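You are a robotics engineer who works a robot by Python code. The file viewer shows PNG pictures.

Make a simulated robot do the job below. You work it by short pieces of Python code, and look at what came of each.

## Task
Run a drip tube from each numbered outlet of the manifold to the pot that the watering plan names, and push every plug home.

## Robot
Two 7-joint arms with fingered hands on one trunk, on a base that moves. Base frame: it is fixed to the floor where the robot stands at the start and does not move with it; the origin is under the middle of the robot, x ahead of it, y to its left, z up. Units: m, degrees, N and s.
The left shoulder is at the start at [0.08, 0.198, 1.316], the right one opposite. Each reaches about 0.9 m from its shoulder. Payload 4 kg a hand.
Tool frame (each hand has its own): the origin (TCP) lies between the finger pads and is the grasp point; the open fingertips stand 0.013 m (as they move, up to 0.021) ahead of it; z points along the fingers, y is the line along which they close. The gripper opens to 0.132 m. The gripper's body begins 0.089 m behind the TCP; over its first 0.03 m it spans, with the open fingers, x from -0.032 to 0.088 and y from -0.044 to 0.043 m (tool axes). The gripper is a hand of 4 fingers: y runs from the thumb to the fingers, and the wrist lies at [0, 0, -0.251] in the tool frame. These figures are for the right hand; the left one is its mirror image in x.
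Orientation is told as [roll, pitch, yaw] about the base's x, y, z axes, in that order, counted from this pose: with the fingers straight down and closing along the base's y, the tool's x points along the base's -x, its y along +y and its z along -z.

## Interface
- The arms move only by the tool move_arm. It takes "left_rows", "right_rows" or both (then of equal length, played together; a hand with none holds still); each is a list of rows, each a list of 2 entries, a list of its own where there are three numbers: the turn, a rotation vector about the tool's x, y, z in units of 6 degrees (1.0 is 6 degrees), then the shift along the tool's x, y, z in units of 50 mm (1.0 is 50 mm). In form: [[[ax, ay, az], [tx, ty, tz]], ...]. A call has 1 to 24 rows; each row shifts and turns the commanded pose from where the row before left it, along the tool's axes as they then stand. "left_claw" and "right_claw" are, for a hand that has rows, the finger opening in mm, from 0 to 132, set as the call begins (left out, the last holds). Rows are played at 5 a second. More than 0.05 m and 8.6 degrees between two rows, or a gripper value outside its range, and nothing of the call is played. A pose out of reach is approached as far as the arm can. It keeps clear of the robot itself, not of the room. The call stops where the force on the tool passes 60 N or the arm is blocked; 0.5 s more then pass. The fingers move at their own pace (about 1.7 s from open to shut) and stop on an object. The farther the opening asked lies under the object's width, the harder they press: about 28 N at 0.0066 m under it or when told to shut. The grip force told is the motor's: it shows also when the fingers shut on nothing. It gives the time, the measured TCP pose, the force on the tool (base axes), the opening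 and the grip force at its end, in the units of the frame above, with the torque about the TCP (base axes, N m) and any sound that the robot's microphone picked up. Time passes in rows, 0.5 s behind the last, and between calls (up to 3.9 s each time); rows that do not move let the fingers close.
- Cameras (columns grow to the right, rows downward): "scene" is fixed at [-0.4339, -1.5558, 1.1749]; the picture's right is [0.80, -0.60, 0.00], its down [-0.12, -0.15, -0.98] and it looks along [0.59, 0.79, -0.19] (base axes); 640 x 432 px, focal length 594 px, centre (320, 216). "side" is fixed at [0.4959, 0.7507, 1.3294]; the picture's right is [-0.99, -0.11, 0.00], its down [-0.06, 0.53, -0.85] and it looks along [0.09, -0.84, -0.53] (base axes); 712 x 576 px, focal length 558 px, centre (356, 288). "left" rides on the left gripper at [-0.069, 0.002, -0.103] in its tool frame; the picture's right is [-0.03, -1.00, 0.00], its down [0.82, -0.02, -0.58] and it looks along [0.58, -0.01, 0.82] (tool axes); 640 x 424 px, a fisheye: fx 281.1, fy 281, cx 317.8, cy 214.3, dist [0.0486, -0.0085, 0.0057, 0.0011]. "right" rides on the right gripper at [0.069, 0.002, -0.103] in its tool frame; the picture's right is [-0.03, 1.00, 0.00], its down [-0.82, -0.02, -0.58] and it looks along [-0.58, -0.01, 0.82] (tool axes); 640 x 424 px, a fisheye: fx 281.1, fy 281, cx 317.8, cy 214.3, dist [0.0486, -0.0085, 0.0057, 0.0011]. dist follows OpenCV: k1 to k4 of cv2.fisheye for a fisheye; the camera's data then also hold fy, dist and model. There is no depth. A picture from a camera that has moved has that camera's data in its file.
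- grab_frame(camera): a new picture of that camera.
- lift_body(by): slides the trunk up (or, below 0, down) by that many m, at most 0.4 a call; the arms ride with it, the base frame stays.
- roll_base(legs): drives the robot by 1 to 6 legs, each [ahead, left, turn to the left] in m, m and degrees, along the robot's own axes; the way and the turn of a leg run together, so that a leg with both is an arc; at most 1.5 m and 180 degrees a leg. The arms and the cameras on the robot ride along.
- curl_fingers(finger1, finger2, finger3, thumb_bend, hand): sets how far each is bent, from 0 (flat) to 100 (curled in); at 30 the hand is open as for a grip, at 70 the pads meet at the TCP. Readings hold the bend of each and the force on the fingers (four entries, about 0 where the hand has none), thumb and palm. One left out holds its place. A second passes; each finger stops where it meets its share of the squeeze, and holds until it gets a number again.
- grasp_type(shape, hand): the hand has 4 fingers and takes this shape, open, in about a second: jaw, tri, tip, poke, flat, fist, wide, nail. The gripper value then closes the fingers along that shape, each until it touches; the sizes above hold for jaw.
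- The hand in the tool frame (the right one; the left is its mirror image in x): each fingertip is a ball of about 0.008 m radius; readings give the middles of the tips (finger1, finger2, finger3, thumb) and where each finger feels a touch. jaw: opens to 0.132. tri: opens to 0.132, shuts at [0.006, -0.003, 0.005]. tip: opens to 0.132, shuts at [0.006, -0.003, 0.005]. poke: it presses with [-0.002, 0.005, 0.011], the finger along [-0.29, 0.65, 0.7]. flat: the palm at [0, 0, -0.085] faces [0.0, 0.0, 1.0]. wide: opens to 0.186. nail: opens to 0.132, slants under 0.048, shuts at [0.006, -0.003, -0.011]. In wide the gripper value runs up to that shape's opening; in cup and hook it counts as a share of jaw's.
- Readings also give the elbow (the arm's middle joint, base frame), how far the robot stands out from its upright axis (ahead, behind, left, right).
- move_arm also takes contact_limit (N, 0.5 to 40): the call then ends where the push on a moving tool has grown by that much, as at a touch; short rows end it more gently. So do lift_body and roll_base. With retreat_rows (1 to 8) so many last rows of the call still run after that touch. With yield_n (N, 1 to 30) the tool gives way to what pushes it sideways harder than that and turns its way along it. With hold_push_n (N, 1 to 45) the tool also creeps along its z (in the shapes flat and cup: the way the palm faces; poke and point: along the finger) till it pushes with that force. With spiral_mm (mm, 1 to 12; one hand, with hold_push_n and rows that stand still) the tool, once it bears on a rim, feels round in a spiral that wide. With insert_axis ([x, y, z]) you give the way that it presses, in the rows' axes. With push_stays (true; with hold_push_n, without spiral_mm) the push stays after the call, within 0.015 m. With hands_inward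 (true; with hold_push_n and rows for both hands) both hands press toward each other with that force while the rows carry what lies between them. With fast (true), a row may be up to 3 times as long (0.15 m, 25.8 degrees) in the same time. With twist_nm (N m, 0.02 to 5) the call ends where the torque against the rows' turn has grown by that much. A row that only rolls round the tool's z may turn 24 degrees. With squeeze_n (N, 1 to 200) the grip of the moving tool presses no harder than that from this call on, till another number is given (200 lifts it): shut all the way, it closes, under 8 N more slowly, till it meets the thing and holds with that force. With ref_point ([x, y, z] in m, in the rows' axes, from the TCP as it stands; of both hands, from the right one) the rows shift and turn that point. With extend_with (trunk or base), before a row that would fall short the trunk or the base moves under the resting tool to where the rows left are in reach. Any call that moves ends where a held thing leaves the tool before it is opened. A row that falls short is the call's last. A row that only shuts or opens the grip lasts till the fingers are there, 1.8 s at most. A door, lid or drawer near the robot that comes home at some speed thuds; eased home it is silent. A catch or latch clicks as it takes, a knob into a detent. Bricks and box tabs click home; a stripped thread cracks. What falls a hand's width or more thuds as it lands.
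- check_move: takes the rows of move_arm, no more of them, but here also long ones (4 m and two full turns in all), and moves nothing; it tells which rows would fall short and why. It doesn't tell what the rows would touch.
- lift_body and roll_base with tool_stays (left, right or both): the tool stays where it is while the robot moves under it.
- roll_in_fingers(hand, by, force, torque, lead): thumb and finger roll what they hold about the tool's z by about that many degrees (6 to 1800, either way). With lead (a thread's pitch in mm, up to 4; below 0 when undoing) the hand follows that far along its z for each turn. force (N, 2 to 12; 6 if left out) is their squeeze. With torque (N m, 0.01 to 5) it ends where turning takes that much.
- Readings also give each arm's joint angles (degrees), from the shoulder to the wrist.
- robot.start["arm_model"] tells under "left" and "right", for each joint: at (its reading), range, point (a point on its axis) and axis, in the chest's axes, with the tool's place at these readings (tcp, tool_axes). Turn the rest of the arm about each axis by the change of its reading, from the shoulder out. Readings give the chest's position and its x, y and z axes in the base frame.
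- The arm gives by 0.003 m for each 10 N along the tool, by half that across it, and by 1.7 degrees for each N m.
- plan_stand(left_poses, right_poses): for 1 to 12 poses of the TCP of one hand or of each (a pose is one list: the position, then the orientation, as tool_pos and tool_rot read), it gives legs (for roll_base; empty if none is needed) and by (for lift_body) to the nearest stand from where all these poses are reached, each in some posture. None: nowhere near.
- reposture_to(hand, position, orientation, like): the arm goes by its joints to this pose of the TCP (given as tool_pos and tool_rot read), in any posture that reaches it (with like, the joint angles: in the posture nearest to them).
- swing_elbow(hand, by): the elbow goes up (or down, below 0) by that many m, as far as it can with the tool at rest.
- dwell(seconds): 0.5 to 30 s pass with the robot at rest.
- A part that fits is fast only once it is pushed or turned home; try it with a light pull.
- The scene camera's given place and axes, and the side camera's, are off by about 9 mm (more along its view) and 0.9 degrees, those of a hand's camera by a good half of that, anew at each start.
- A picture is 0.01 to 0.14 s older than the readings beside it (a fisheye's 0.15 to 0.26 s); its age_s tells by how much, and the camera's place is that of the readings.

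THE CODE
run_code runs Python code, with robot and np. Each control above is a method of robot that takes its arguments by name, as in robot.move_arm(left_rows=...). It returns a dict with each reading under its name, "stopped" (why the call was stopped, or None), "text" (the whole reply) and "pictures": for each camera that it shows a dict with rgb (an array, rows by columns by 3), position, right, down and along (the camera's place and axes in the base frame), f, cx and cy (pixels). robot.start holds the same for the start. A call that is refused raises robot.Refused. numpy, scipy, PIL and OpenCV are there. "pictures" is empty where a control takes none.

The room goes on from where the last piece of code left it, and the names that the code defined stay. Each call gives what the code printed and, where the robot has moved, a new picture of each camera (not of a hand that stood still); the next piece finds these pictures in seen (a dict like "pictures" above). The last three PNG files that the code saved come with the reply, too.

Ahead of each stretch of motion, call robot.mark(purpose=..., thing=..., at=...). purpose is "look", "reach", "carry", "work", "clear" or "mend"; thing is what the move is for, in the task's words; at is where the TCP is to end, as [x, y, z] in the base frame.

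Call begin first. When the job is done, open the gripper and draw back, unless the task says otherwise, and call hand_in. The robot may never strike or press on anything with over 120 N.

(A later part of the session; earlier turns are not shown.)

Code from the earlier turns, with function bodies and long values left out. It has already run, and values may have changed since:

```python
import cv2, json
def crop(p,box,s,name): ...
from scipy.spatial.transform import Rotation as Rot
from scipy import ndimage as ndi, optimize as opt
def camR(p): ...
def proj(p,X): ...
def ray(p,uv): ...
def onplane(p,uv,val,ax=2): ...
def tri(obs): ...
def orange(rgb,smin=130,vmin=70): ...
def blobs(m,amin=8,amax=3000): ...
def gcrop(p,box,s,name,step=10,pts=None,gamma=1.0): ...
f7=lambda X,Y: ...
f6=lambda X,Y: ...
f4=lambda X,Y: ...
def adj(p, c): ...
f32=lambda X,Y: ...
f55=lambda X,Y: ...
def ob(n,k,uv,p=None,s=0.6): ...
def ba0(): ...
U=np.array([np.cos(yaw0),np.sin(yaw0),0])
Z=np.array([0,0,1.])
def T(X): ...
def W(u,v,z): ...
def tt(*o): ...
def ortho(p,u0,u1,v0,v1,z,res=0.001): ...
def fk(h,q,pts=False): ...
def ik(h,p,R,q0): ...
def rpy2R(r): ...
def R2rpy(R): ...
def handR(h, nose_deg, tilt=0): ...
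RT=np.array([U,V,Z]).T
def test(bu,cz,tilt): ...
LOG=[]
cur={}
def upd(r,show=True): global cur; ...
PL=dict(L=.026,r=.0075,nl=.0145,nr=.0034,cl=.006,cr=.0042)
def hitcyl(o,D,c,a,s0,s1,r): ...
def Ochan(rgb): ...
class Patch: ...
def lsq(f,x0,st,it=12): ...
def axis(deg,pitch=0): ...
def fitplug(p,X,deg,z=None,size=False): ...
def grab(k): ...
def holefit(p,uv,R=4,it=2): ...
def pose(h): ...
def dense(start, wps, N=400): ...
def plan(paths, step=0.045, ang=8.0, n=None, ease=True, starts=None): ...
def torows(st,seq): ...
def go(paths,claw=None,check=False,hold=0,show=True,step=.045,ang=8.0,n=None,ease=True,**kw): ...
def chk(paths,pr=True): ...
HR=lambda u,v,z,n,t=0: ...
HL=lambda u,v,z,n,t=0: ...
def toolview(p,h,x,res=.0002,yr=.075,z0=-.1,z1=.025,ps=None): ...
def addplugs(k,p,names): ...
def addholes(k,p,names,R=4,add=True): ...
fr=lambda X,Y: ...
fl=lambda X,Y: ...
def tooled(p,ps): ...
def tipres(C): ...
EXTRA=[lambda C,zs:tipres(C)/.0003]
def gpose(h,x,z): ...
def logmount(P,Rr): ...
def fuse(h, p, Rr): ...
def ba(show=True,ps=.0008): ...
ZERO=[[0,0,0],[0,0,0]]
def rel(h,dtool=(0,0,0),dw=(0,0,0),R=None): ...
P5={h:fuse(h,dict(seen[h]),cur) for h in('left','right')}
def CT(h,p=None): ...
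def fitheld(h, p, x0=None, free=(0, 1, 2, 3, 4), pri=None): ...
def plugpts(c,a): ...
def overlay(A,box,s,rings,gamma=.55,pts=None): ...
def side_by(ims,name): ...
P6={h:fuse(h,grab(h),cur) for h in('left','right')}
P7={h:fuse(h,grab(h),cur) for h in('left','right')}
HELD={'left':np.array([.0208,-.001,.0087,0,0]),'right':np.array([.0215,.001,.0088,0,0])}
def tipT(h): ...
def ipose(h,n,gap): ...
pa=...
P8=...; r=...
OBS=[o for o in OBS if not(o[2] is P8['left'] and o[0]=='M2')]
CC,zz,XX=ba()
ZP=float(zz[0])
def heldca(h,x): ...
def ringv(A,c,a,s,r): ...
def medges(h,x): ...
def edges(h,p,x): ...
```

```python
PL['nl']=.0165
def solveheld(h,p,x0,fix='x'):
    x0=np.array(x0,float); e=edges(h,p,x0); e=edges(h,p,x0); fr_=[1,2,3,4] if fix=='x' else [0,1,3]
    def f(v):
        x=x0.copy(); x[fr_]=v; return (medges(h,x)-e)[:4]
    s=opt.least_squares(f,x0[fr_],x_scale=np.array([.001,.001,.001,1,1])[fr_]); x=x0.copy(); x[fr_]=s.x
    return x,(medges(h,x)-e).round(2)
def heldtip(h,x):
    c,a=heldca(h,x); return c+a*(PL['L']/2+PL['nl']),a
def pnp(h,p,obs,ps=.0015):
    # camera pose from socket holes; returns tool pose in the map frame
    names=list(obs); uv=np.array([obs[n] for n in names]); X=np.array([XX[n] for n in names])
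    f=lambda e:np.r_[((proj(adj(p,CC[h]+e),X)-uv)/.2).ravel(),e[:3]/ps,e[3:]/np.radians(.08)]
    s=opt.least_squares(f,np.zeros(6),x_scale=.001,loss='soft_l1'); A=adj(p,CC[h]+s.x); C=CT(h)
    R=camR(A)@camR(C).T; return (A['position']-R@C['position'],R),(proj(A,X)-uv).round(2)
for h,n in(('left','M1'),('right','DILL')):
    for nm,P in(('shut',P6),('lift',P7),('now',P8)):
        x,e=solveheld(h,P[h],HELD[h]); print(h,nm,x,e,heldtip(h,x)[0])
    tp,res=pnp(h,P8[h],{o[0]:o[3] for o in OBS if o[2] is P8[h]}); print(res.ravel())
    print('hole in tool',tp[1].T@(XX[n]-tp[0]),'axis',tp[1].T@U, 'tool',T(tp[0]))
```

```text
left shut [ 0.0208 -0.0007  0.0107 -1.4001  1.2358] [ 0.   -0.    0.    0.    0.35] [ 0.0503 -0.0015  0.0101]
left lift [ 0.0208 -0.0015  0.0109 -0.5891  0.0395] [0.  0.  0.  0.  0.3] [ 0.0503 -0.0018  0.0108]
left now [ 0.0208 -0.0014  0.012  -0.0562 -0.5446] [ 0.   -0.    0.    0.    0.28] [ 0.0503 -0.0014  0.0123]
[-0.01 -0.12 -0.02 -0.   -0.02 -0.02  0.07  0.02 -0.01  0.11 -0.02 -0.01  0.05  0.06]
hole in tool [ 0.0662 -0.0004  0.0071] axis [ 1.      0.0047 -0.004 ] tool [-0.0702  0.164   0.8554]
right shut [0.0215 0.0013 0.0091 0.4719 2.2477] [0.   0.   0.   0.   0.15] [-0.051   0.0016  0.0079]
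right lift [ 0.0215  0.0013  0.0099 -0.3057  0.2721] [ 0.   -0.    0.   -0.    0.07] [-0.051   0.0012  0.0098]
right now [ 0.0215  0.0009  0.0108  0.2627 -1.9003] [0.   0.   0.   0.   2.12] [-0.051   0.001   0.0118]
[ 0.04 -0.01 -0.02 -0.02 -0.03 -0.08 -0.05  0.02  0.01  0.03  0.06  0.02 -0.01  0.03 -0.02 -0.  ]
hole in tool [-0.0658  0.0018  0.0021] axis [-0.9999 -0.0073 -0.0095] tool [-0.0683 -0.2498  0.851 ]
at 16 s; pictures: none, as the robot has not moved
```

```python
SOCK=[n for n in XX if n[0] not in 'LR']
def findholes(h,p,shift=np.zeros(6),fmask=True):
    A=adj(p,CC[h]+shift); g=p['rgb'].astype(float).mean(2); obs={}
    for n in SOCK:
        q0=proj(A,XX[n])[0]; d=np.linalg.norm(XX[n]-A['position']); rp=.0036/d*281
        if d>.42 or not(14<q0[0]<626 and 14<q0[1]<410): continue
        side=abs(q0[0]-320)
        if 45<side<186+ (12 if (q0[0]<320)==(h=='right') else 25)-0: continue
        R=rp*1.35+1.2; q=holefit(p,q0,R+1,4); q=holefit(p,q,R,2)
        if np.linalg.norm(q-q0)>9: continue
        ys,xs=np.mgrid[int(q[1])-12:int(q[1])+13,int(q[0])-12:int(q[0])+13]; rr=np.hypot(xs-q[0],ys-q[1]); a=g[np.clip(ys,0,423),np.clip(xs,0,639)]
        ring=a[(rr>R)&(rr<R+1.5)]; c=a[rr<1.2].mean()
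        if c<.8*np.median(ring) and np.percentile(ring,8)>.72*np.median(ring): obs[n]=q
    return obs
def locate(h,p,pr=True):
    obs=findholes(h,p)
    while obs:
        tp,res=pnp(h,p,obs); e=np.linalg.norm(res,axis=1)
        if e.max()<.45: break
        obs.pop(list(obs)[int(e.argmax())])
    if pr: print('  ',h,'holes',list(obs),'rms',np.sqrt((res**2).mean()).round(2) if obs else None,'tool',T(tp[0]) if obs else None)
    return (tp if obs else p['tool']),obs
def look(h,n,pr=True):
    p=fuse(h,grab(h),cur); tp,obs=locate(h,p,pr); x,e=solveheld(h,p,HELD[h]); HELD[h]=x
    tip,a=heldtip(h,x); hole=tp[1].T@(XX[n]-tp[0]); ax=tp[1].T@axis(.2)
    d=RT.T@tp[1]@(hole-tip)
    if pr: print('  ',h,'held',x,'tipres',e[4],'hole-tip uvz mm',(d*1000).round(1),'angle',np.degrees(np.cross(a,ax)).round(1))
    return dict(p=p,tp=tp,tip=tip,a=a,hole=hole,ax=ax,d=d,obs=obs)
def aligned(h,m,gap):
    # pose that puts the nose `gap` before the hole, from the relative measurement
    rv=np.cross(m['a'],m['ax']); dR=Rot.from_rotvec(rv if np.degrees(np.linalg.norm(rv))>1.2 else 0*rv).as_matrix()
    dt=m['hole']-gap*m['ax']-dR@m['tip']; p,R=pose(h); return (p+R@dt,R@dR)
def viewins(ms,name='a.png'):
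    ims=[]
    for h,m in ms.items():
        A=CT(h,m['p']); v0=190 if h=='left' else 205
        ims.append(overlay(A,(275,v0,365,v0+125),6,[],pts=proj(A,[m['hole'],m['tip']])))
    side_by(ims,name)
TG={'left':'M1','right':'DILL'}
ms={h:look(h,TG[h]) for h in TG}
robot.mark(purpose='carry',thing='first drip tube, to outlet 1 and DILL',at=[float(x) for x in aligned('left',ms['left'],.004)[0]])
r=go({h:[aligned(h,ms[h],.004)] for h in TG},n=3)
ms={h:look(h,TG[h]) for h in TG}; viewins(ms)
```

```text
left holes ['M1', 'M6', 'M7', 'M8', 'SAGE'] rms 0.06 tool [-0.0703  0.1642  0.8559]
   left held [ 0.0208 -0.001   0.0124 -0.2966 -1.249 ] tipres 0.47 hole-tip uvz mm [16.  -0.8  5.3] angle [0.  1.4 0.3]
   right holes ['DILL', 'M5', 'M6', 'M7', 'M8', 'PARSLEY'] rms 0.05 tool [-0.0686 -0.2505  0.8524]
   right held [ 0.0215  0.0007  0.0114 -0.4697 -2.7747] tipres -3.63 hole-tip uvz mm [15.2  2.3  9.2] angle [ 0.  -3.3 -0.4]
t 17.9 stopped None chest [0.2731, -0.0887, 1.3415]
left uvz [-0.0574  0.1635  0.8595] rot [0.3, 1.3, 174.8] F [-0.9  0.2  0.6] w 0.0001 g 4.8 ff [0.1, 4.5, 4.8, 0.0, 0.1, 0.0]
right uvz [-0.0578 -0.2493  0.8618] rot [-0.1, -3.4, -4.7] F [0.7 0.3 0.6] w 0.0001 g 4.6 ff [0.0, 9.1, 9.8, 0.1, 0.1, 0.0]
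  err left [-0.2 -0.1 -0.7] [-0.4 -0.   0.3] q [-3.8, -15.1, 56.7, 61.4, 135.2, 126.9, 48.8]
  err right [-1.6 -0.5  2.8] [-0.1 -0.6  0. ] q [6.5, -11.6, 44.7, 74.3, 132.9, 130.8, 35.7]
   ["left joints allow a turn about the tool's z of: [230.0, -130.0]", "right joints allow a turn about the tool's z of: [140.0, -220.0]"]
   left holes ['M6', 'M7', 'M8', 'SAGE'] rms 0.04 tool [-0.058   0.1629  0.8584]
   left held [ 0.0208 -0.0011  0.0128 -0.2016 -1.8407] tipres 1.17 hole-tip uvz mm [3.5 0.5 2.2] angle [-0.   0.5  0.2]
   right holes ['M5', 'M6', 'M7', 'M8', 'PARSLEY'] rms 0.03 tool [-0.0585 -0.2488  0.8606]
   right held [ 0.0215  0.0009  0.0114  0.2157 -4.557 ] tipres -4.31 hole-tip uvz mm [ 4.4 -0.4 -1.5] angle [ 0.1 -1.2  0.7]
at 18 s; pictures: scene, right, left, side, a.png
```

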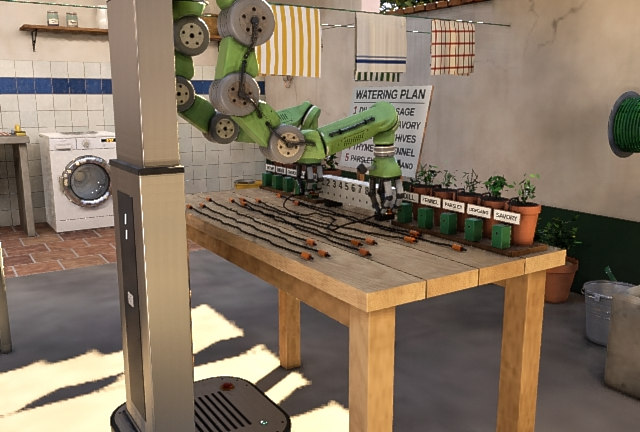

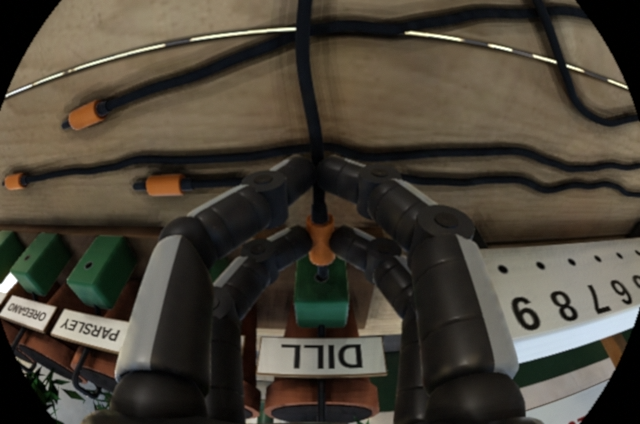

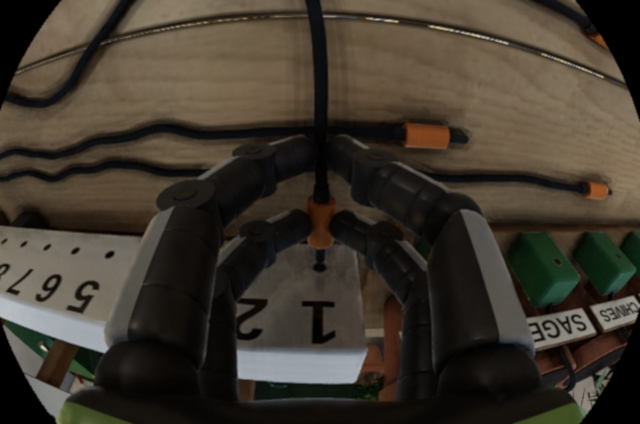

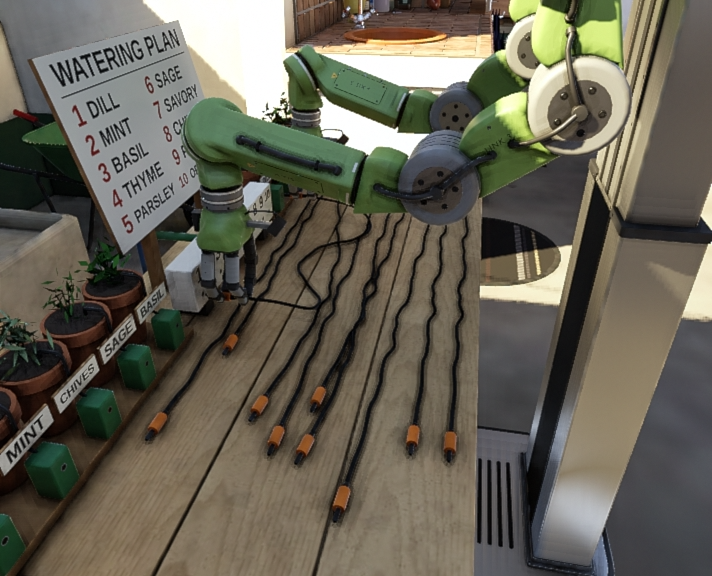

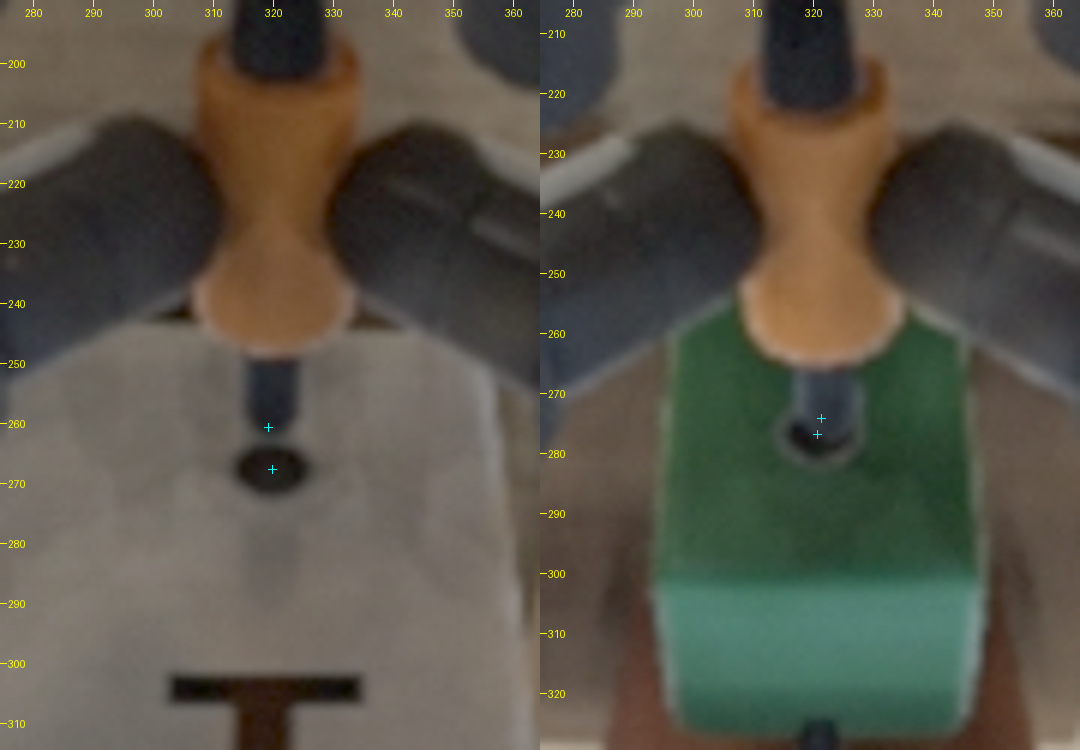

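```python
def pushrows(h,m,depth,n=5):
    d=m['hole']-m['tip']; ax=m['ax']; gap=d@ax; lat=d-gap*ax
    rows=[[[0,0,0],list((lat+ax*max(gap-.003,0))/.05)]]
    rest=min(gap,.003)+depth
    rows+=[[[0,0,0],list(ax*rest/n/.05)]]*n
    return [[a,[float(x) for x in b]] for a,b in rows]
robot.mark(purpose='work',thing='plugs into outlet 1 and the DILL socket',at=[float(x) for x in pose('left')[0]+.02*U])
r=upd(robot.move_arm(left_rows=pushrows('left',ms['left'],.017),right_rows=pushrows('right',ms['right'],.017),contact_limit=7)); print(r['text'])
ms={h:look(h,TG[h]) for h in TG}; viewins(ms)
```

```text
t 20.2 stopped stopped in row 6 (right hand): the force on the tool changed by as much as was asked; the commanded pose now lies on the row's line, as far along as the tool got chest [0.2705, -0.0896, 1.3413]
left uvz [-0.0414  0.1643  0.8617] rot [0.3, 1.3, 174.8] F [-3.4  0.2  1.3] w 0.0001 g 4.7 ff [0.0, 3.8, 3.4, 0.0, 0.0, 0.0]
right uvz [-0.0414 -0.2493  0.8598] rot [0.1, -3.3, -4.7] F [-4.7 -0.4  0.4] w 0.0 g 4.9 ff [0.0, 5.0, 5.1, 0.0, 0.0, 0.0]
clock: 20.2
left_tool_pos: [0.7871, 0.0363, 0.8617]
left_tool_rot: [0.3, 1.3, 174.8]
left_contact_force: [-3.4, 0.5, 1.3]
left_wrist_torque: [-0.02, -0.03, -0.03]
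left_width: 0.0001
left_grasp_force: 4.7
left_shape: jaw
left_bend: [69.0, 69.0, 68.0, 70.0]
left_finger forces: [0.0, 3.8, 3.4, 0.0, 0.0, 0.0]
left_fingertips: [[-0.0178, 0.008, 0.0065], [0.018, 0.0102, 0.0041], [0.0184, -0.0117, 0.0041], [-0.0184, -0.0086, 0.0069]]
left_touch: [-, [0.0184, 0.0049, 0.0082], [0.0176, -0.0059, 0.0077], -]
left_joint angles: [-3.5, -10.7, 55.1, 58.3, 135.5, 126.5, 48.7]
left_elbow: [0.4806, 0.0839, 1.0804]
right_tool_pos: [0.7478, -0.3754, 0.8598]
right_tool_rot: [0.1, -3.3, -4.7]
right_contact_force: [-4.7, 0.0, 0.4]
right_wrist_torque: [-0.02, 0.02, -0.03]
right_width: 0.0
right_grasp_force: 4.9
right_shape: jaw
right_bend: [70.0, 67.0, 68.0, 70.0]
right_finger forces: [0.0, 5.0, 5.1, 0.0, 0.0, 0.0]
right_fingertips: [[0.0179, 0.0065, 0.0062], [-0.0181, 0.0132, 0.0054], [-0.0188, -0.0108, 0.0052], [0.019, -0.0079, 0.0059]]
right_touch: [-, [-0.0178, 0.007, 0.0083], [-0.0179, -0.005, 0.008], -]
right_joint angles: [6.4, -7.2, 42.8, 70.8, 133.7, 129.7, 36.6]
right_elbow: [0.4335, -0.3147, 1.0583]
left joints allow a turn about the tool's z of: [230.0, -130.0]
right joints allow a turn about the tool's z of: [140.0, -220.0]
trunk travel left (down, up): [-0.751, 0.089]
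robot x, y, heading: [0.2708, -0.0893, -5.0]
stands out: [0.558, 0.275, 0.275, 0.303]
chest position: [0.2705, -0.0896, 1.3413]
chest axes: [[0.996, -0.0891, -0.0008], [0.0891, 0.996, 0.0002], [0.0007, -0.0003, 1.0]]
stopped in row 6 (right hand): the force on the tool changed by as much as was asked; the commanded pose now lies on the row's line, as far along as the tool got
   left holes ['M5', 'M6', 'M7', 'M8', 'SAGE'] rms 0.06 tool [-0.0416  0.1641  0.8614]
   left held [ 0.0208 -0.0007  0.0157  0.4772 -1.4449] tipres -5.31 hole-tip uvz mm [-13.1   0.    1.9] angle [ 0.   0.1 -0.5]
   right holes ['M6', 'M7', 'M8', 'PARSLEY'] rms 0.05 tool [-0.0419 -0.2494  0.8585]
   right held [ 0.0215  0.001   0.0125 -0.1149 -3.5342] tipres -7.52 hole-tip uvz mm [-12.3   0.3   1.3] angle [ 0.  -0.3  0.4]
at 20 s; pictures: scene, right, left, side, a.png
```

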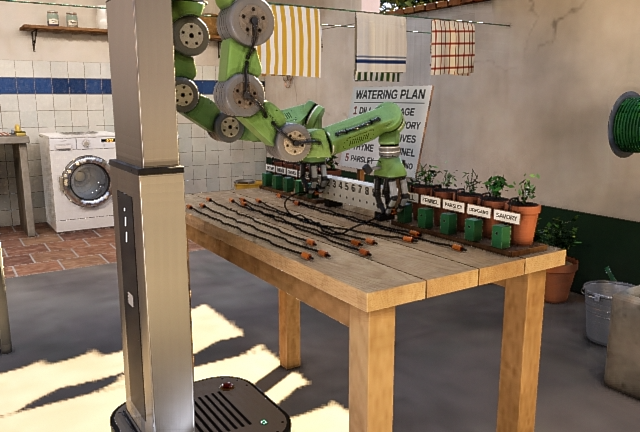

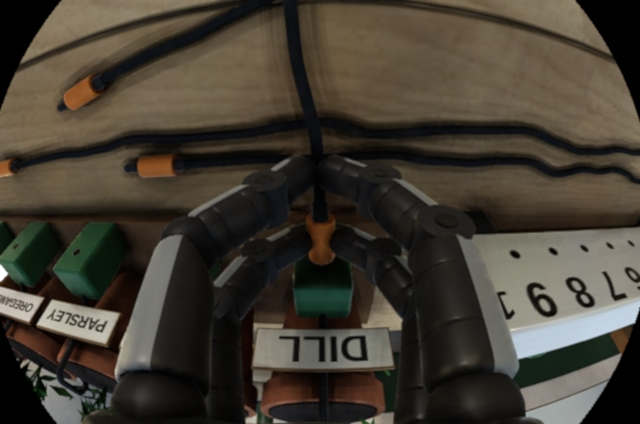

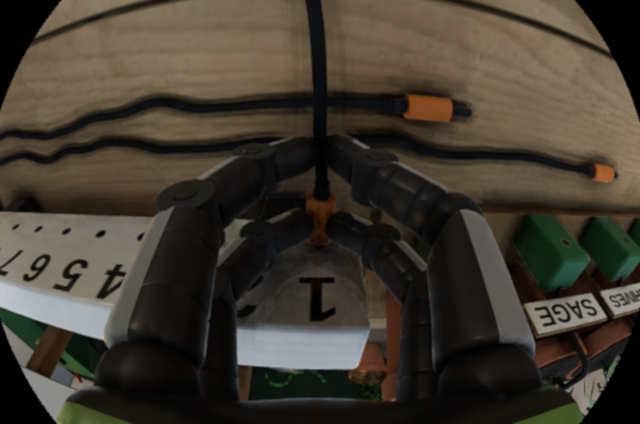

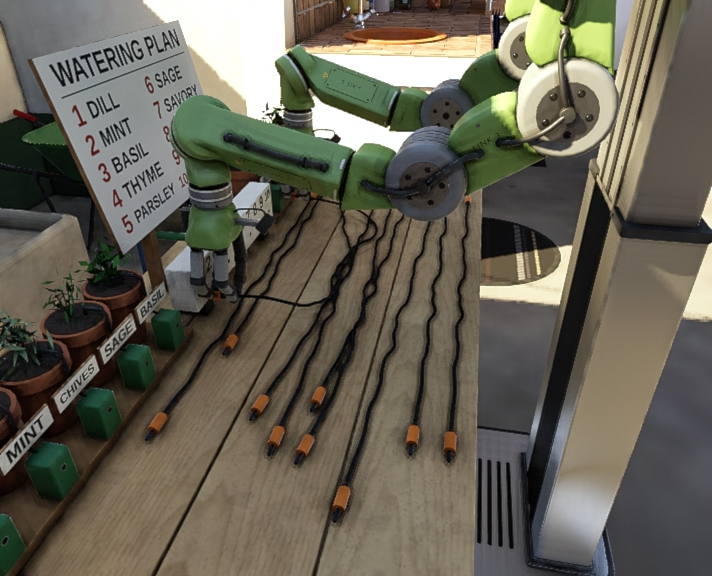

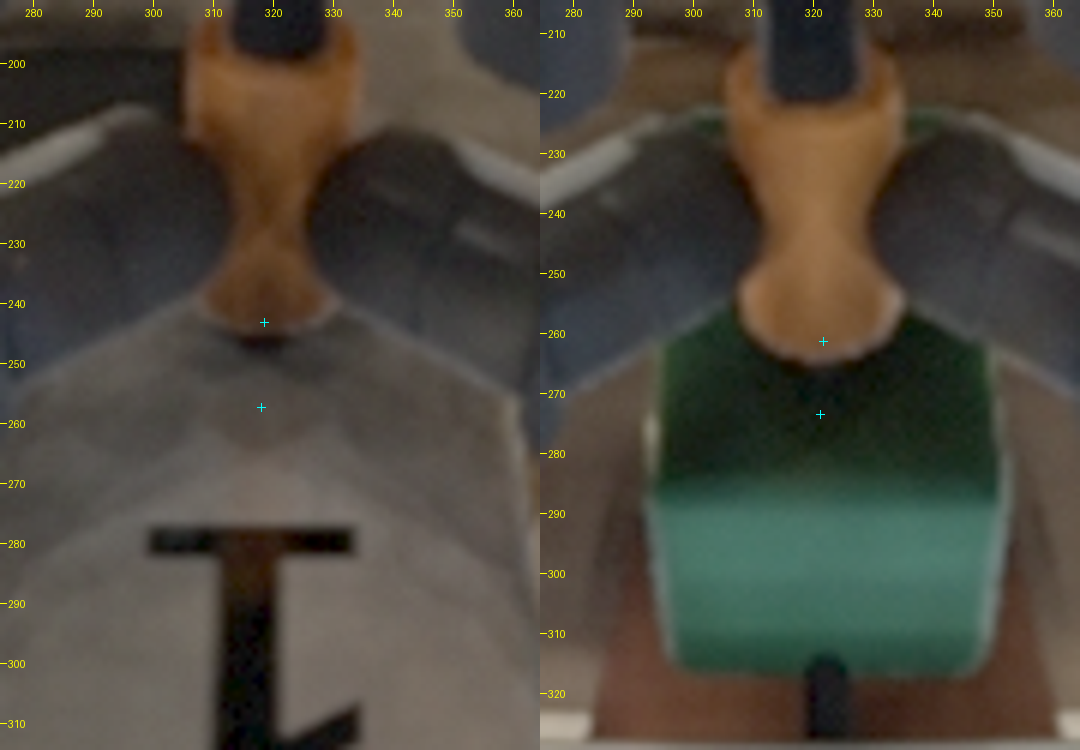

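```python
def seatgap(h,m):
    # plug taken as lying on the socket's axis: gap between its shoulder and the face
    e=edges(h,m['p'],HELD[h]); s=1 if h=='left' else -1; ax=m['ax']
    def xs(g):
        c=m['hole']-ax*(g+PL['L']/2); return np.array([s*c[0],c[1],c[2],np.degrees(np.arcsin(ax[1])),np.degrees(np.arcsin(-ax[2]))])
    g=[opt.brentq(lambda g:medges(h,xs(g))[i]-e[i],-.02,.04) for i in(0,1)]
    return np.array(g),xs(np.mean(g))
mv={}
for h in TG:
    g,x=seatgap(h,ms[h]); print(h,'gap',g,'pose',x); s=1 if h=='left' else -1
    mv[h]=[rel(h,(s*(x[0]-.0215),0,x[2]-.005))]; HELD[h]=np.array([.0215,x[1],.005,x[3],x[4]])
robot.mark(purpose='mend',thing='plugs in outlet 1 and the DILL socket: firmer grip',at=[float(x) for x in mv['left'][0][0]])
r=upd(robot.move_arm(left_rows=[ZERO],right_rows=[ZERO],left_claw=17,right_claw=17))
r=go(mv,n=2)
ms={h:look(h,TG[h]) for h in TG}; viewins(ms)
for h in TG: print(h,seatgap(h,ms[h]))
```

```text
left gap [0.0047 0.0052] pose [ 0.0193 -0.0005  0.0138  0.0063 -1.3244]
right gap [0.0051 0.0056] pose [ 0.0205  0.0015  0.0113 -0.4961 -3.2053]
t 21.3 stopped None chest [0.2734, -0.0895, 1.3423]
left uvz [-0.0414  0.1645  0.8609] rot [0.3, 1.4, 174.8] F [ 0.  -0.4  0. ] w 0.0178 g 0.0 ff [0.0, 0.0, 0.0, 0.0, 0.0, 0.0]
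right uvz [-0.0408 -0.2495  0.8594] rot [0.0, -3.3, -4.7] F [ 0.3 -0.5 -0.2] w 0.017 g 0.1 ff [0.1, 0.0, 0.0, 0.1, 0.1, 0.0]
t 21.9 stopped None chest [0.2736, -0.0895, 1.3423]
left uvz [-0.0429  0.1624  0.8531] rot [0.3, 1.3, 174.8] F [-1.2 -0.  -0.7] w 0.0178 g 0.1 ff [0.0, 0.0, 0.1, 0.1, 0.0, 0.1]
right uvz [-0.0412 -0.2492  0.8549] rot [0.1, -3.3, -4.7] F [0.  0.  0.1] w 0.017 g 0.1 ff [0.1, 0.1, 0.0, 0.1, 0.1, 0.0]
  err left [ 0.4 -1.9  0.2] [0. 0. 0.] q [-3.6, -11.1, 54.1, 58.9, 136.3, 125.1, 49.6]
  err right [0.9 0.  1.4] [0. 0. 0.] q [6.3, -7.4, 42.2, 71.2, 134.2, 128.9, 37.1]
   ["left joints allow a turn about the tool's z of: [230.0, -130.0]", "right joints allow a turn about the tool's z of: [140.0, -220.0]"]
   left holes ['M5', 'M6', 'M7', 'SAGE'] rms 0.08 tool [-0.0423  0.1638  0.856 ]
   left held [ 0.0215 -0.0009  0.0099  0.4    -2.1851] tipres 4.23 hole-tip uvz mm [-12.9   0.1   1.9] angle [ 0.   0.8 -0.4]
   right holes ['M6', 'M7', 'M8', 'PARSLEY'] rms 0.04 tool [-0.0422 -0.2491  0.8552]
   right held [ 0.0215  0.0005  0.0084 -0.2857 -5.4117] tipres -9.04 hole-tip uvz mm [-11.7   0.6   1.4] angle [ 0.  -2.1  0.3]
left (array([0.0045, 0.0053]), array([ 0.0203, -0.0009,  0.0084,  0.0384, -1.3427]))
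right (array([0.0044, 0.0054]), array([ 0.0213,  0.0012,  0.0081, -0.5382, -3.2672]))
at 22 s; pictures: scene, right, left, side, a.png
```

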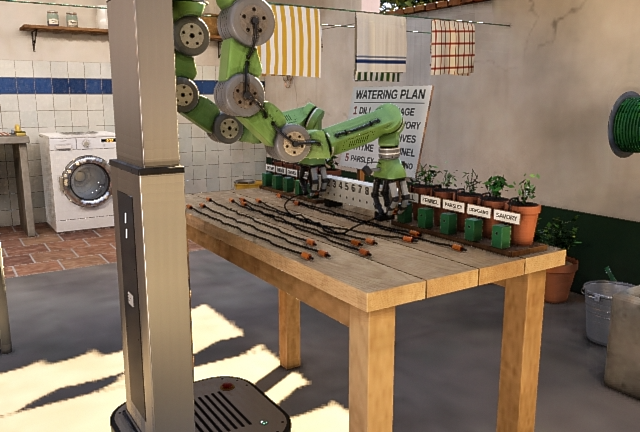

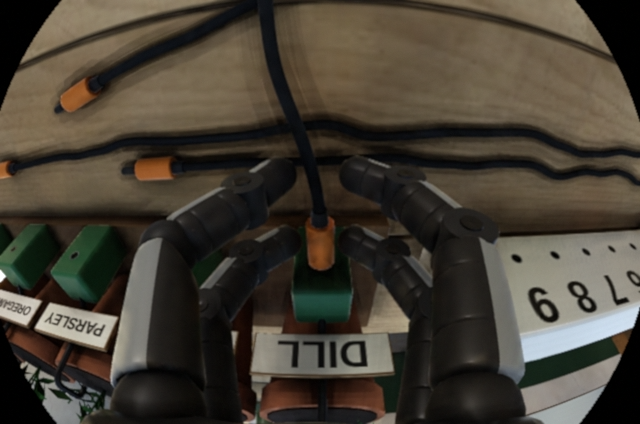

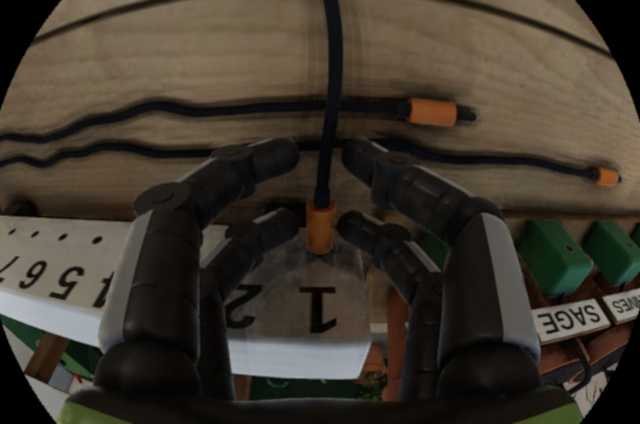

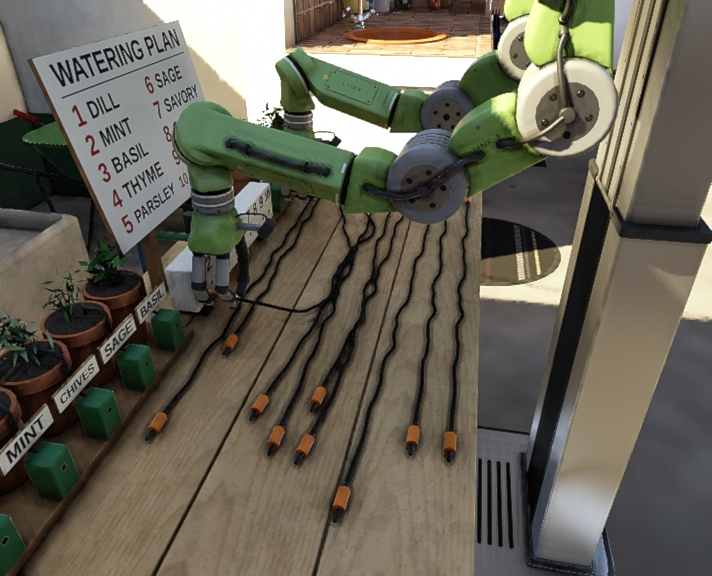

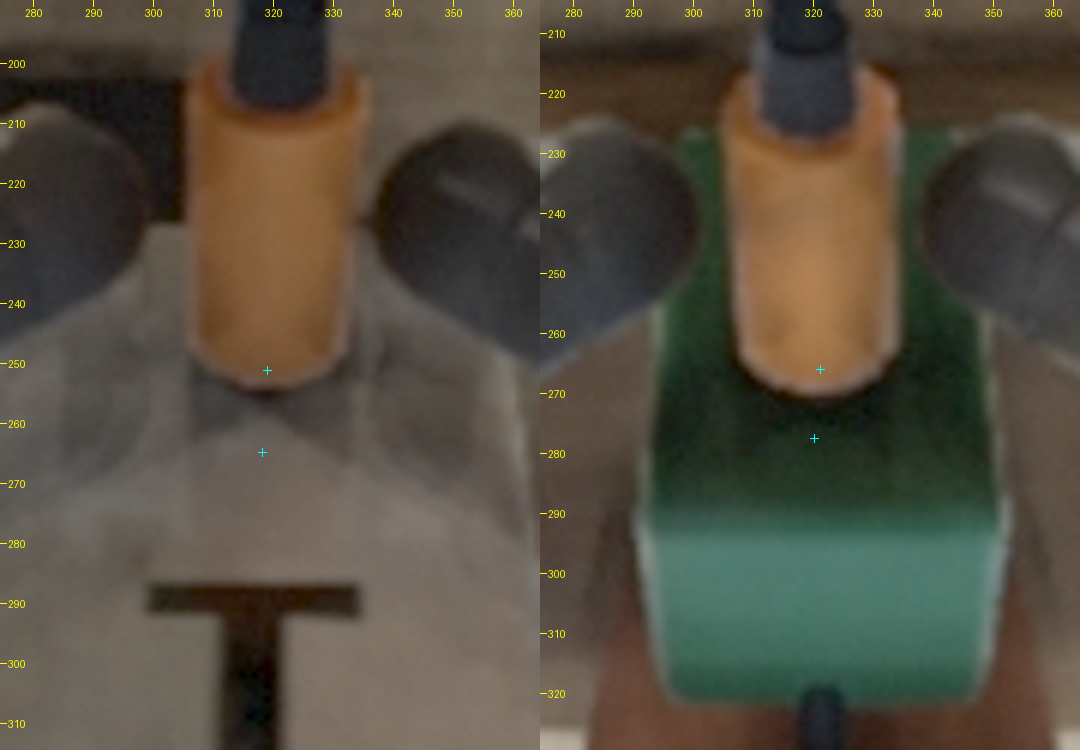

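```python
print({h:(T(cur[h+'_tool_pos']),ms[h]['p']['age_s']) for h in TG})
m2={h:look(h,TG[h]) for h in TG}
for h in TG: print(h,seatgap(h,m2[h]),T(m2[h]['p']['tool'][0]))
print(LOG[-1].keys())
for h in TG:
    p=dict(seen[h]); p=fuse(h,p,cur); locate(h,p)
```

```text
{'left': (array([-0.0429,  0.1624,  0.8531]), 0.197), 'right': (array([-0.0412, -0.2492,  0.8549]), 0.16)}
   left holes ['M5', 'M6', 'M7', 'SAGE'] rms 0.08 tool [-0.0424  0.1638  0.856 ]
   left held [ 0.0215 -0.0009  0.0099  0.3414 -2.3419] tipres 3.55 hole-tip uvz mm [-12.9   0.1   2. ] angle [ 0.   1.  -0.3]
   right holes ['M6', 'M7', 'M8', 'PARSLEY'] rms 0.04 tool [-0.0422 -0.2491  0.8552]
   right held [ 0.0215  0.0005  0.0084 -0.3431 -4.8739] tipres -8.79 hole-tip uvz mm [-11.7   0.6   1.2] angle [ 0.  -1.6  0.2]
left (array([0.0045, 0.0052]), array([ 0.0203, -0.0008,  0.0084,  0.0391, -1.3427])) [-0.043   0.1632  0.8537]
right (array([0.0046, 0.0054]), array([ 0.0213,  0.0013,  0.0081, -0.5385, -3.2672])) [-0.0411 -0.2487  0.8555]
dict_keys(['stopped', 'text', 'taken', 'pictures'])
   left holes ['M5', 'M6', 'M7', 'SAGE'] rms 0.08 tool [-0.0424  0.1638  0.856 ]
   right holes ['M6', 'M7', 'M8', 'PARSLEY'] rms 0.05 tool [-0.0422 -0.2491  0.8552]
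at 22 s; pictures: none, as the robot has not moved
```

```python
def fkw(h,r):
    p,R=fk(h,r[h+'_joint angles']); C=np.array(r['chest axes']).T
    return np.array(r['chest position'])+C@p, p
for r in LOG:
    if 'left_joint angles' in r:
        print(r['clock'],r['chest position'],*[ (h[0],T(r[h+'_tool_pos']),'fk',T(fkw(h,r)[0]),round(fkw(h,r)[1][2],4)) for h in('left','right')])
```

```text
0.0 [0.0012, 0.0001, 1.3159] ('l', array([-0.4506,  0.5066,  0.9513]), 'fk', array([-0.4521,  0.5062,  0.9526]), np.float64(-0.3628)) ('r', array([-0.5233, -0.3487,  0.9514]), 'fk', array([-0.5255, -0.349 ,  0.9525]), np.float64(-0.3632))
2.7 [0.2742, -0.0899, 1.3154] ('l', array([-0.1349,  0.4083,  0.9509]), 'fk', array([-0.1334,  0.4082,  0.9517]), np.float64(-0.363)) ('r', array([-0.2824, -0.4359,  0.95  ]), 'fk', array([-0.2824, -0.4374,  0.9518]), np.float64(-0.363))
6.5 [0.2718, -0.0887, 1.3275] ('l', array([-0.0851,  0.3314,  0.9209]), 'fk', array([-0.0861,  0.3305,  0.9216]), np.float64(-0.4052)) ('r', array([-0.1535, -0.4045,  0.9166]), 'fk', array([-0.1541, -0.4051,  0.9177]), np.float64(-0.4091))
8.8 [0.2721, -0.0891, 1.3275] ('l', array([-0.0797,  0.2954,  0.8595]), 'fk', array([-0.0802,  0.2961,  0.8592]), np.float64(-0.4675)) ('r', array([-0.1399, -0.4175,  0.8575]), 'fk', array([-0.1418, -0.4157,  0.8576]), np.float64(-0.469))
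9.7 [0.2723, -0.0882, 1.3216] ('l', array([-0.0782,  0.2966,  0.8153]), 'fk', array([-0.0789,  0.297 ,  0.8146]), np.float64(-0.5064)) ('r', array([-0.1396, -0.4151,  0.8131]), 'fk', array([-0.1415, -0.4144,  0.8143]), np.float64(-0.5069))
10.6 [0.2723, -0.0887, 1.3214] ('l', array([-0.078 ,  0.2967,  0.8158]), 'fk', array([-0.0788,  0.2969,  0.8149]), np.float64(-0.506)) ('r', array([-0.1395, -0.4151,  0.8134]), 'fk', array([-0.141 , -0.4142,  0.8146]), np.float64(-0.5062))
12.1 [0.2725, -0.0885, 1.3214] ('l', array([-0.0775,  0.2967,  0.8157]), 'fk', array([-0.0784,  0.2971,  0.8155]), np.float64(-0.5053)) ('r', array([-0.1409, -0.4146,  0.8151]), 'fk', array([-0.1398, -0.4145,  0.8159]), np.float64(-0.5048))
13.4 [0.2723, -0.0885, 1.3331] ('l', array([-0.1184,  0.2634,  0.898 ]), 'fk', array([-0.1197,  0.2643,  0.8984]), np.float64(-0.4341)) ('r', array([-0.1472, -0.3826,  0.8987]), 'fk', array([-0.1502, -0.3832,  0.8988]), np.float64(-0.4336))
16.4 [0.2734, -0.0886, 1.3415] ('l', array([-0.0689,  0.1642,  0.8562]), 'fk', array([-0.0707,  0.1642,  0.8565]), np.float64(-0.484)) ('r', array([-0.0667, -0.2507,  0.8527]), 'fk', array([-0.0682, -0.2494,  0.8533]), np.float64(-0.4872))
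17.9 [0.2731, -0.0887, 1.3415] ('l', array([-0.0574,  0.1635,  0.8595]), 'fk', array([-0.0586,  0.1634,  0.8597]), np.float64(-0.4808)) ('r', array([-0.0578, -0.2493,  0.8618]), 'fk', array([-0.0585, -0.2478,  0.8616]), np.float64(-0.4789))
20.2 [0.2705, -0.0896, 1.3413] ('l', array([-0.0414,  0.1643,  0.8617]), 'fk', array([-0.0431,  0.1633,  0.8625]), np.float64(-0.4784)) ('r', array([-0.0414, -0.2493,  0.8598]), 'fk', array([-0.0431, -0.2497,  0.86  ]), np.float64(-0.4809))
21.3 [0.2734, -0.0895, 1.3423] ('l', array([-0.0414,  0.1645,  0.8609]), 'fk', array([-0.0419,  0.1649,  0.8627]), np.float64(-0.4788)) ('r', array([-0.0408, -0.2495,  0.8594]), 'fk', array([-0.0412, -0.2497,  0.8609]), np.float64(-0.4805))
21.9 [0.2736, -0.0895, 1.3423] ('l', array([-0.0429,  0.1624,  0.8531]), 'fk', array([-0.0434,  0.1633,  0.8554]), np.float64(-0.4859)) ('r', array([-0.0412, -0.2492,  0.8549]), 'fk', array([-0.0421, -0.2485,  0.8566]), np.float64(-0.4847))
at 22 s; pictures: none, as the robot has not moved
```

```python
robot.mark(purpose='mend',thing='plugs in outlet 1 and the DILL socket: firmer grip',at=[float(x) for x in pose('left')[0]-.004*Z])
r=go({'left':[rel('left',(-.001,0,.004))],'right':[rel('right',(0,.001,.0037))]},n=1,show=False)
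r=upd(robot.move_arm(left_rows=[ZERO],right_rows=[ZERO],left_claw=6,right_claw=6))
ms={h:look(h,TG[h]) for h in TG}
for h in TG: print(h,seatgap(h,ms[h]))
def fwd(h,d,n): 
    a=pose(h)[1].T@axis(.2); return [[[0,0,0],[float(x) for x in a*d/n/.05]]]*n
robot.mark(purpose='work',thing='plugs home in outlet 1 and the DILL socket',at=[float(x) for x in pose('left')[0]+.006*U])
r=upd(robot.move_arm(left_rows=fwd('left',.009,4),right_rows=fwd('right',.009,4),contact_limit=22)); print(r['text'])
ms={h:look(h,TG[h]) for h in TG}; viewins(ms)
for h in TG: print(h,seatgap(h,ms[h]))
```

```text
t 24.1 stopped stopped in row 1 (right hand): the held thing left the tool; the commanded pose is now the measured one chest [0.2743, -0.0892, 1.3422]
left uvz [-0.0443  0.1631  0.8489] rot [0.3, 1.1, 174.9] F [ 1.3  1.5 -0.6] w 0.0083 g 14.0 ff [0.0, 11.4, 12.3, 0.0, 0.0, 0.0]
right uvz [-0.0414 -0.2455  0.8506] rot [0.0, -3.3, -4.7] F [-1.1 -0.7 -0.4] w 0.0057 g 0.0 ff [0.1, 1.3, 1.6, 0.0, 0.1, 0.1]
   left holes ['M5', 'M6', 'M7', 'SAGE'] rms 0.06 tool [-0.0441  0.1633  0.8483]
   left held [ 0.0215 -0.0009  0.006   0.2034  1.8856] tipres 0.63 hole-tip uvz mm [-11.    0.5   3.8] angle [ 0.  -3.  -0.1]
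   right holes ['M6', 'M7', 'M8', 'PARSLEY'] rms 0.04 tool [-0.0418 -0.2475  0.8502]
   right held [ 0.0215 -0.0001  0.0037 -1.0638 -4.3621] tipres -8.82 hole-tip uvz mm [-12.    0.1   1.2] angle [-0.  -1.1 -0.6]
left (array([0.006 , 0.0053]), array([ 0.0214, -0.0013,  0.0007,  0.0688, -1.1222]))
right (array([0.0048, 0.0055]), array([ 0.0209, -0.0003,  0.003 , -0.4665, -3.2529]))
t 26.2 stopped stopped in row 4 (left hand): the held thing left the tool; the commanded pose is now the measured one chest [0.2743, -0.0895, 1.3423]
left uvz [-0.0368  0.1639  0.8456] rot [0.4, 0.8, 175.0] F [ 0.1 -0.1 -0.8] w 0.0054 g 0.1 ff [0.1, 0.0, 0.6, 0.0, 0.0, 0.1]
right uvz [-0.0333 -0.2483  0.8492] rot [0.1, -2.9, -4.8] F [-1.1  0.3 -0.4] w 0.0056 g 0.2 ff [0.0, 3.4, 3.3, 0.0, 0.0, 0.0]
clock: 26.2
left_tool_pos: [0.7917, 0.0354, 0.8456]
left_tool_rot: [0.4, 0.8, 175.0]
left_contact_force: [0.1, -0.1, -0.8]
left_wrist_torque: [0.02, -0.02, -0.03]
left_width: 0.0054
left_grasp_force: 0.1
left_shape: jaw
left_bend: [68.0, 68.0, 67.0, 69.0]
left_finger forces: [0.1, 0.0, 0.6, 0.0, 0.0, 0.1]
left_fingertips: [[-0.0179, 0.0106, 0.0056], [0.0181, 0.0112, 0.006], [0.0181, -0.013, 0.0064], [-0.0187, -0.0108, 0.0061]]
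left_touch: [-, -, [0.019, -0.0073, 0.0012], -]
left_joint angles: [-3.6, -8.5, 51.9, 57.2, 137.3, 123.6, 50.7]
left_elbow: [0.4845, 0.085, 1.0754]
right_tool_pos: [0.7559, -0.3752, 0.8492]
right_tool_rot: [0.1, -2.9, -4.8]
right_contact_force: [-1.1, 0.4, -0.4]
right_wrist_torque: [-0.03, 0.02, -0.01]
right_width: 0.0056
right_grasp_force: 0.2
right_shape: jaw
right_bend: [68.0, 68.0, 68.0, 69.0]
right_finger forces: [0.0, 3.4, 3.3, 0.0, 0.0, 0.0]
right_fingertips: [[0.0174, 0.0108, 0.0053], [-0.0182, 0.0112, 0.0055], [-0.0177, -0.0123, 0.0046], [0.0178, -0.0105, 0.0046]]
right_touch: [-, [-0.019, 0.0063, 0.0035], [-0.0183, -0.0058, 0.0024], -]
right_joint angles: [6.1, -5.0, 40.5, 69.2, 135.1, 127.4, 38.3]
right_elbow: [0.4447, -0.3136, 1.0582]
left joints allow a turn about the tool's z of: [230.0, -130.0]
right joints allow a turn about the tool's z of: [140.0, -220.0]
trunk travel left (down, up): [-0.751, 0.089]
robot x, y, heading: [0.271, -0.0893, -5.0]
stands out: [0.565, 0.275, 0.275, 0.302]
chest position: [0.2743, -0.0895, 1.3423]
chest axes: [[0.996, -0.0892, -0.0022], [0.0892, 0.996, 0.0001], [0.0022, -0.0003, 1.0]]
stopped in row 4 (left hand): the held thing left the tool; the commanded pose is now the measured one
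   left holes ['M5', 'M6', 'M7', 'SAGE'] rms 0.08 tool [-0.0357  0.1623  0.8464]
   left held [ 0.0215 -0.0022  0.0058 -0.5348  3.3125] tipres 7.65 hole-tip uvz mm [-19.2  -0.3   5. ] angle [ 0.  -4.2  0.7]
   right holes ['M6', 'M7', 'M8', 'PARSLEY'] rms 0.04 tool [-0.0345 -0.248   0.8484]
   right held [ 0.0215  0.0001  0.0077 -0.66   -0.923 ] tipres -6.93 hole-tip uvz mm [-19.3   0.2   5.6] angle [-0.   1.9 -0.2]
left (array([0.0033, 0.0041]), array([ 0.0151, -0.0023, -0.0014,  0.1736, -0.8486]))
right (array([0.0033, 0.0046]), array([ 0.015 ,  0.0003,  0.0008, -0.4638, -2.8082]))
at 26 s; pictures: scene, right, left, side, a.png
```

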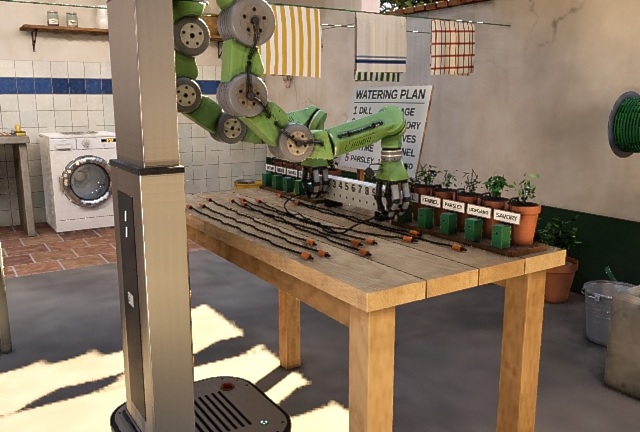

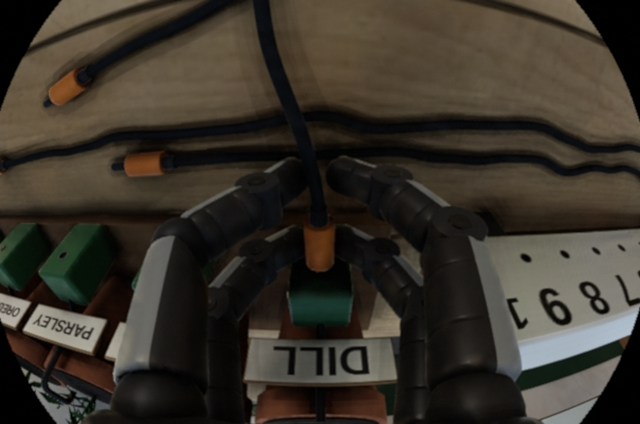

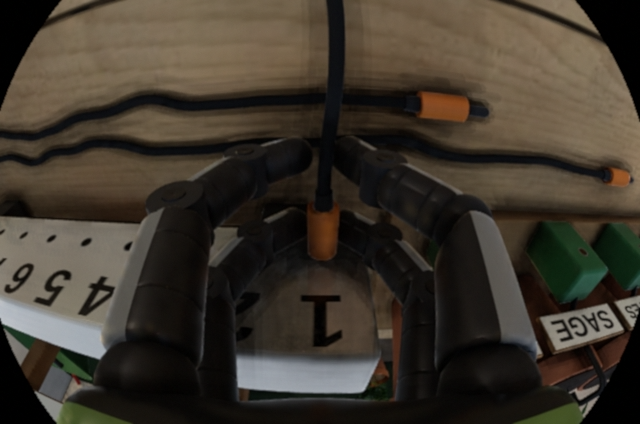

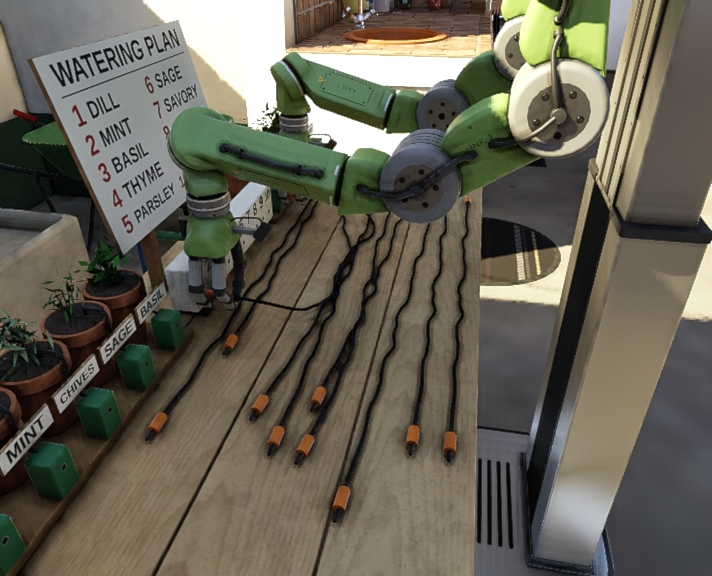

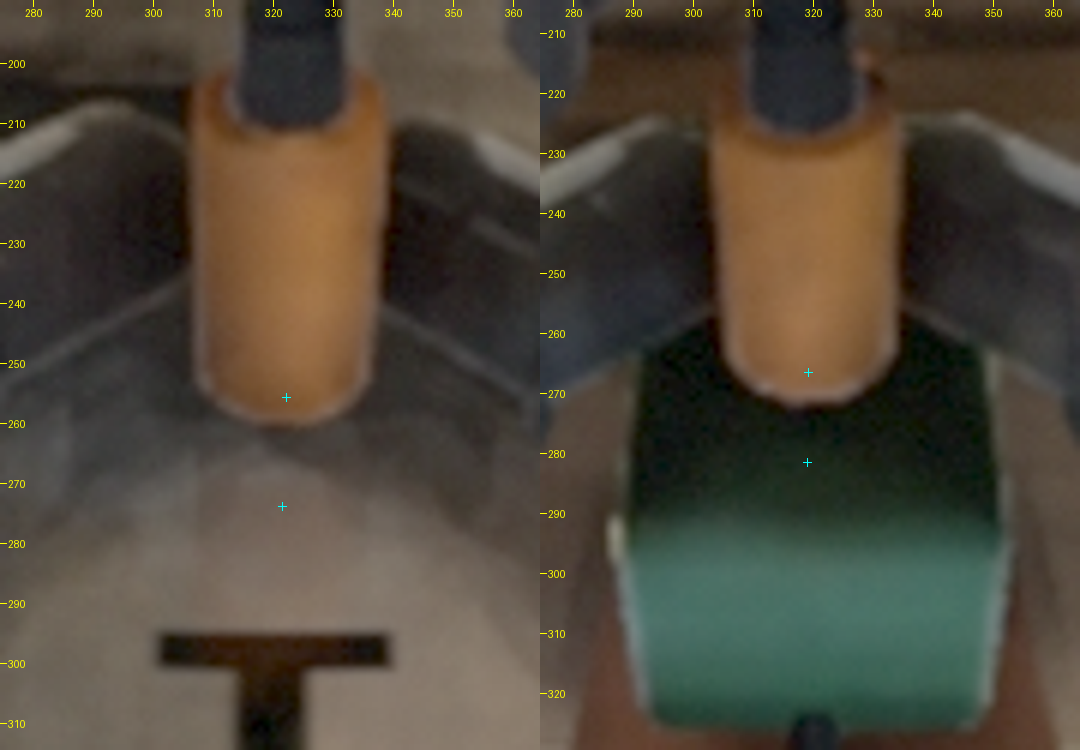

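```python
mv={}
for h,zt in(('left',.0078),('right',.007)):
    g,x=seatgap(h,ms[h]); s=1 if h=='left' else -1
    mv[h]=[rel(h,(s*(x[0]-.0205),x[1],x[2]-zt))]
robot.mark(purpose='mend',thing='plugs in outlet 1 and the DILL socket: firmer grip',at=[float(x) for x in mv['left'][0][0]])
r=go(mv,n=2,hold=2,claw={'left':17,'right':17})
ms={h:look(h,TG[h]) for h in TG}; viewins(ms)
for h in TG: print(h,seatgap(h,ms[h]))
```

```text
t 27.5 stopped None chest [0.2728, -0.0899, 1.3343]
left uvz [-0.043   0.1649  0.8549] rot [0.3, 0.9, 174.9] F [-0.2 -0.4 -0.7] w 0.0184 g 0.1 ff [0.0, 0.1, 0.0, 0.0, 0.0, 0.1]
right uvz [-0.0401 -0.2476  0.8554] rot [0.1, -2.9, -4.8] F [ 0.3 -0.2 -0.1] w 0.0166 g 0.0 ff [0.1, 0.0, 0.0, 0.1, 0.2, 0.0]
  err left [-0.7 -1.3  0.2] [ 0.1 -0.1 -0.1] q [-3.4, -10.8, 54.7, 59.2, 134.7, 127.8, 47.8]
  err right [-1.   0.5  0.3] [0. 0. 0.] q [6.1, -6.8, 42.7, 71.2, 132.6, 131.3, 35.8]
   ["left joints allow a turn about the tool's z of: [230.0, -130.0]", "right joints allow a turn about the tool's z of: [140.0, -220.0]"]
   left holes ['M5', 'M6', 'M7', 'SAGE'] rms 0.07 tool [-0.0429  0.1647  0.8553]
   left held [ 0.0215  0.0005  0.0077 -0.3914 -2.881 ] tipres 3.98 hole-tip uvz mm [-12.2   0.2   1.1] angle [-0.   2.   0.5]
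   right holes ['M6', 'M7', 'M8', 'PARSLEY'] rms 0.05 tool [-0.0405 -0.2475  0.8552]
   right held [ 0.0215 -0.0003  0.01   -0.808  -3.4507] tipres -7.79 hole-tip uvz mm [-13.5   0.1   2.4] angle [-0.  -0.6 -0.3]
left (array([0.0039, 0.0046]), array([ 0.0215,  0.0001,  0.0076,  0.1419, -0.8883]))
right (array([0.0046, 0.0054]), array([ 0.0196, -0.0003,  0.0079, -0.4571, -2.8187]))
at 27 s; pictures: scene, right, left, side, a.png
```

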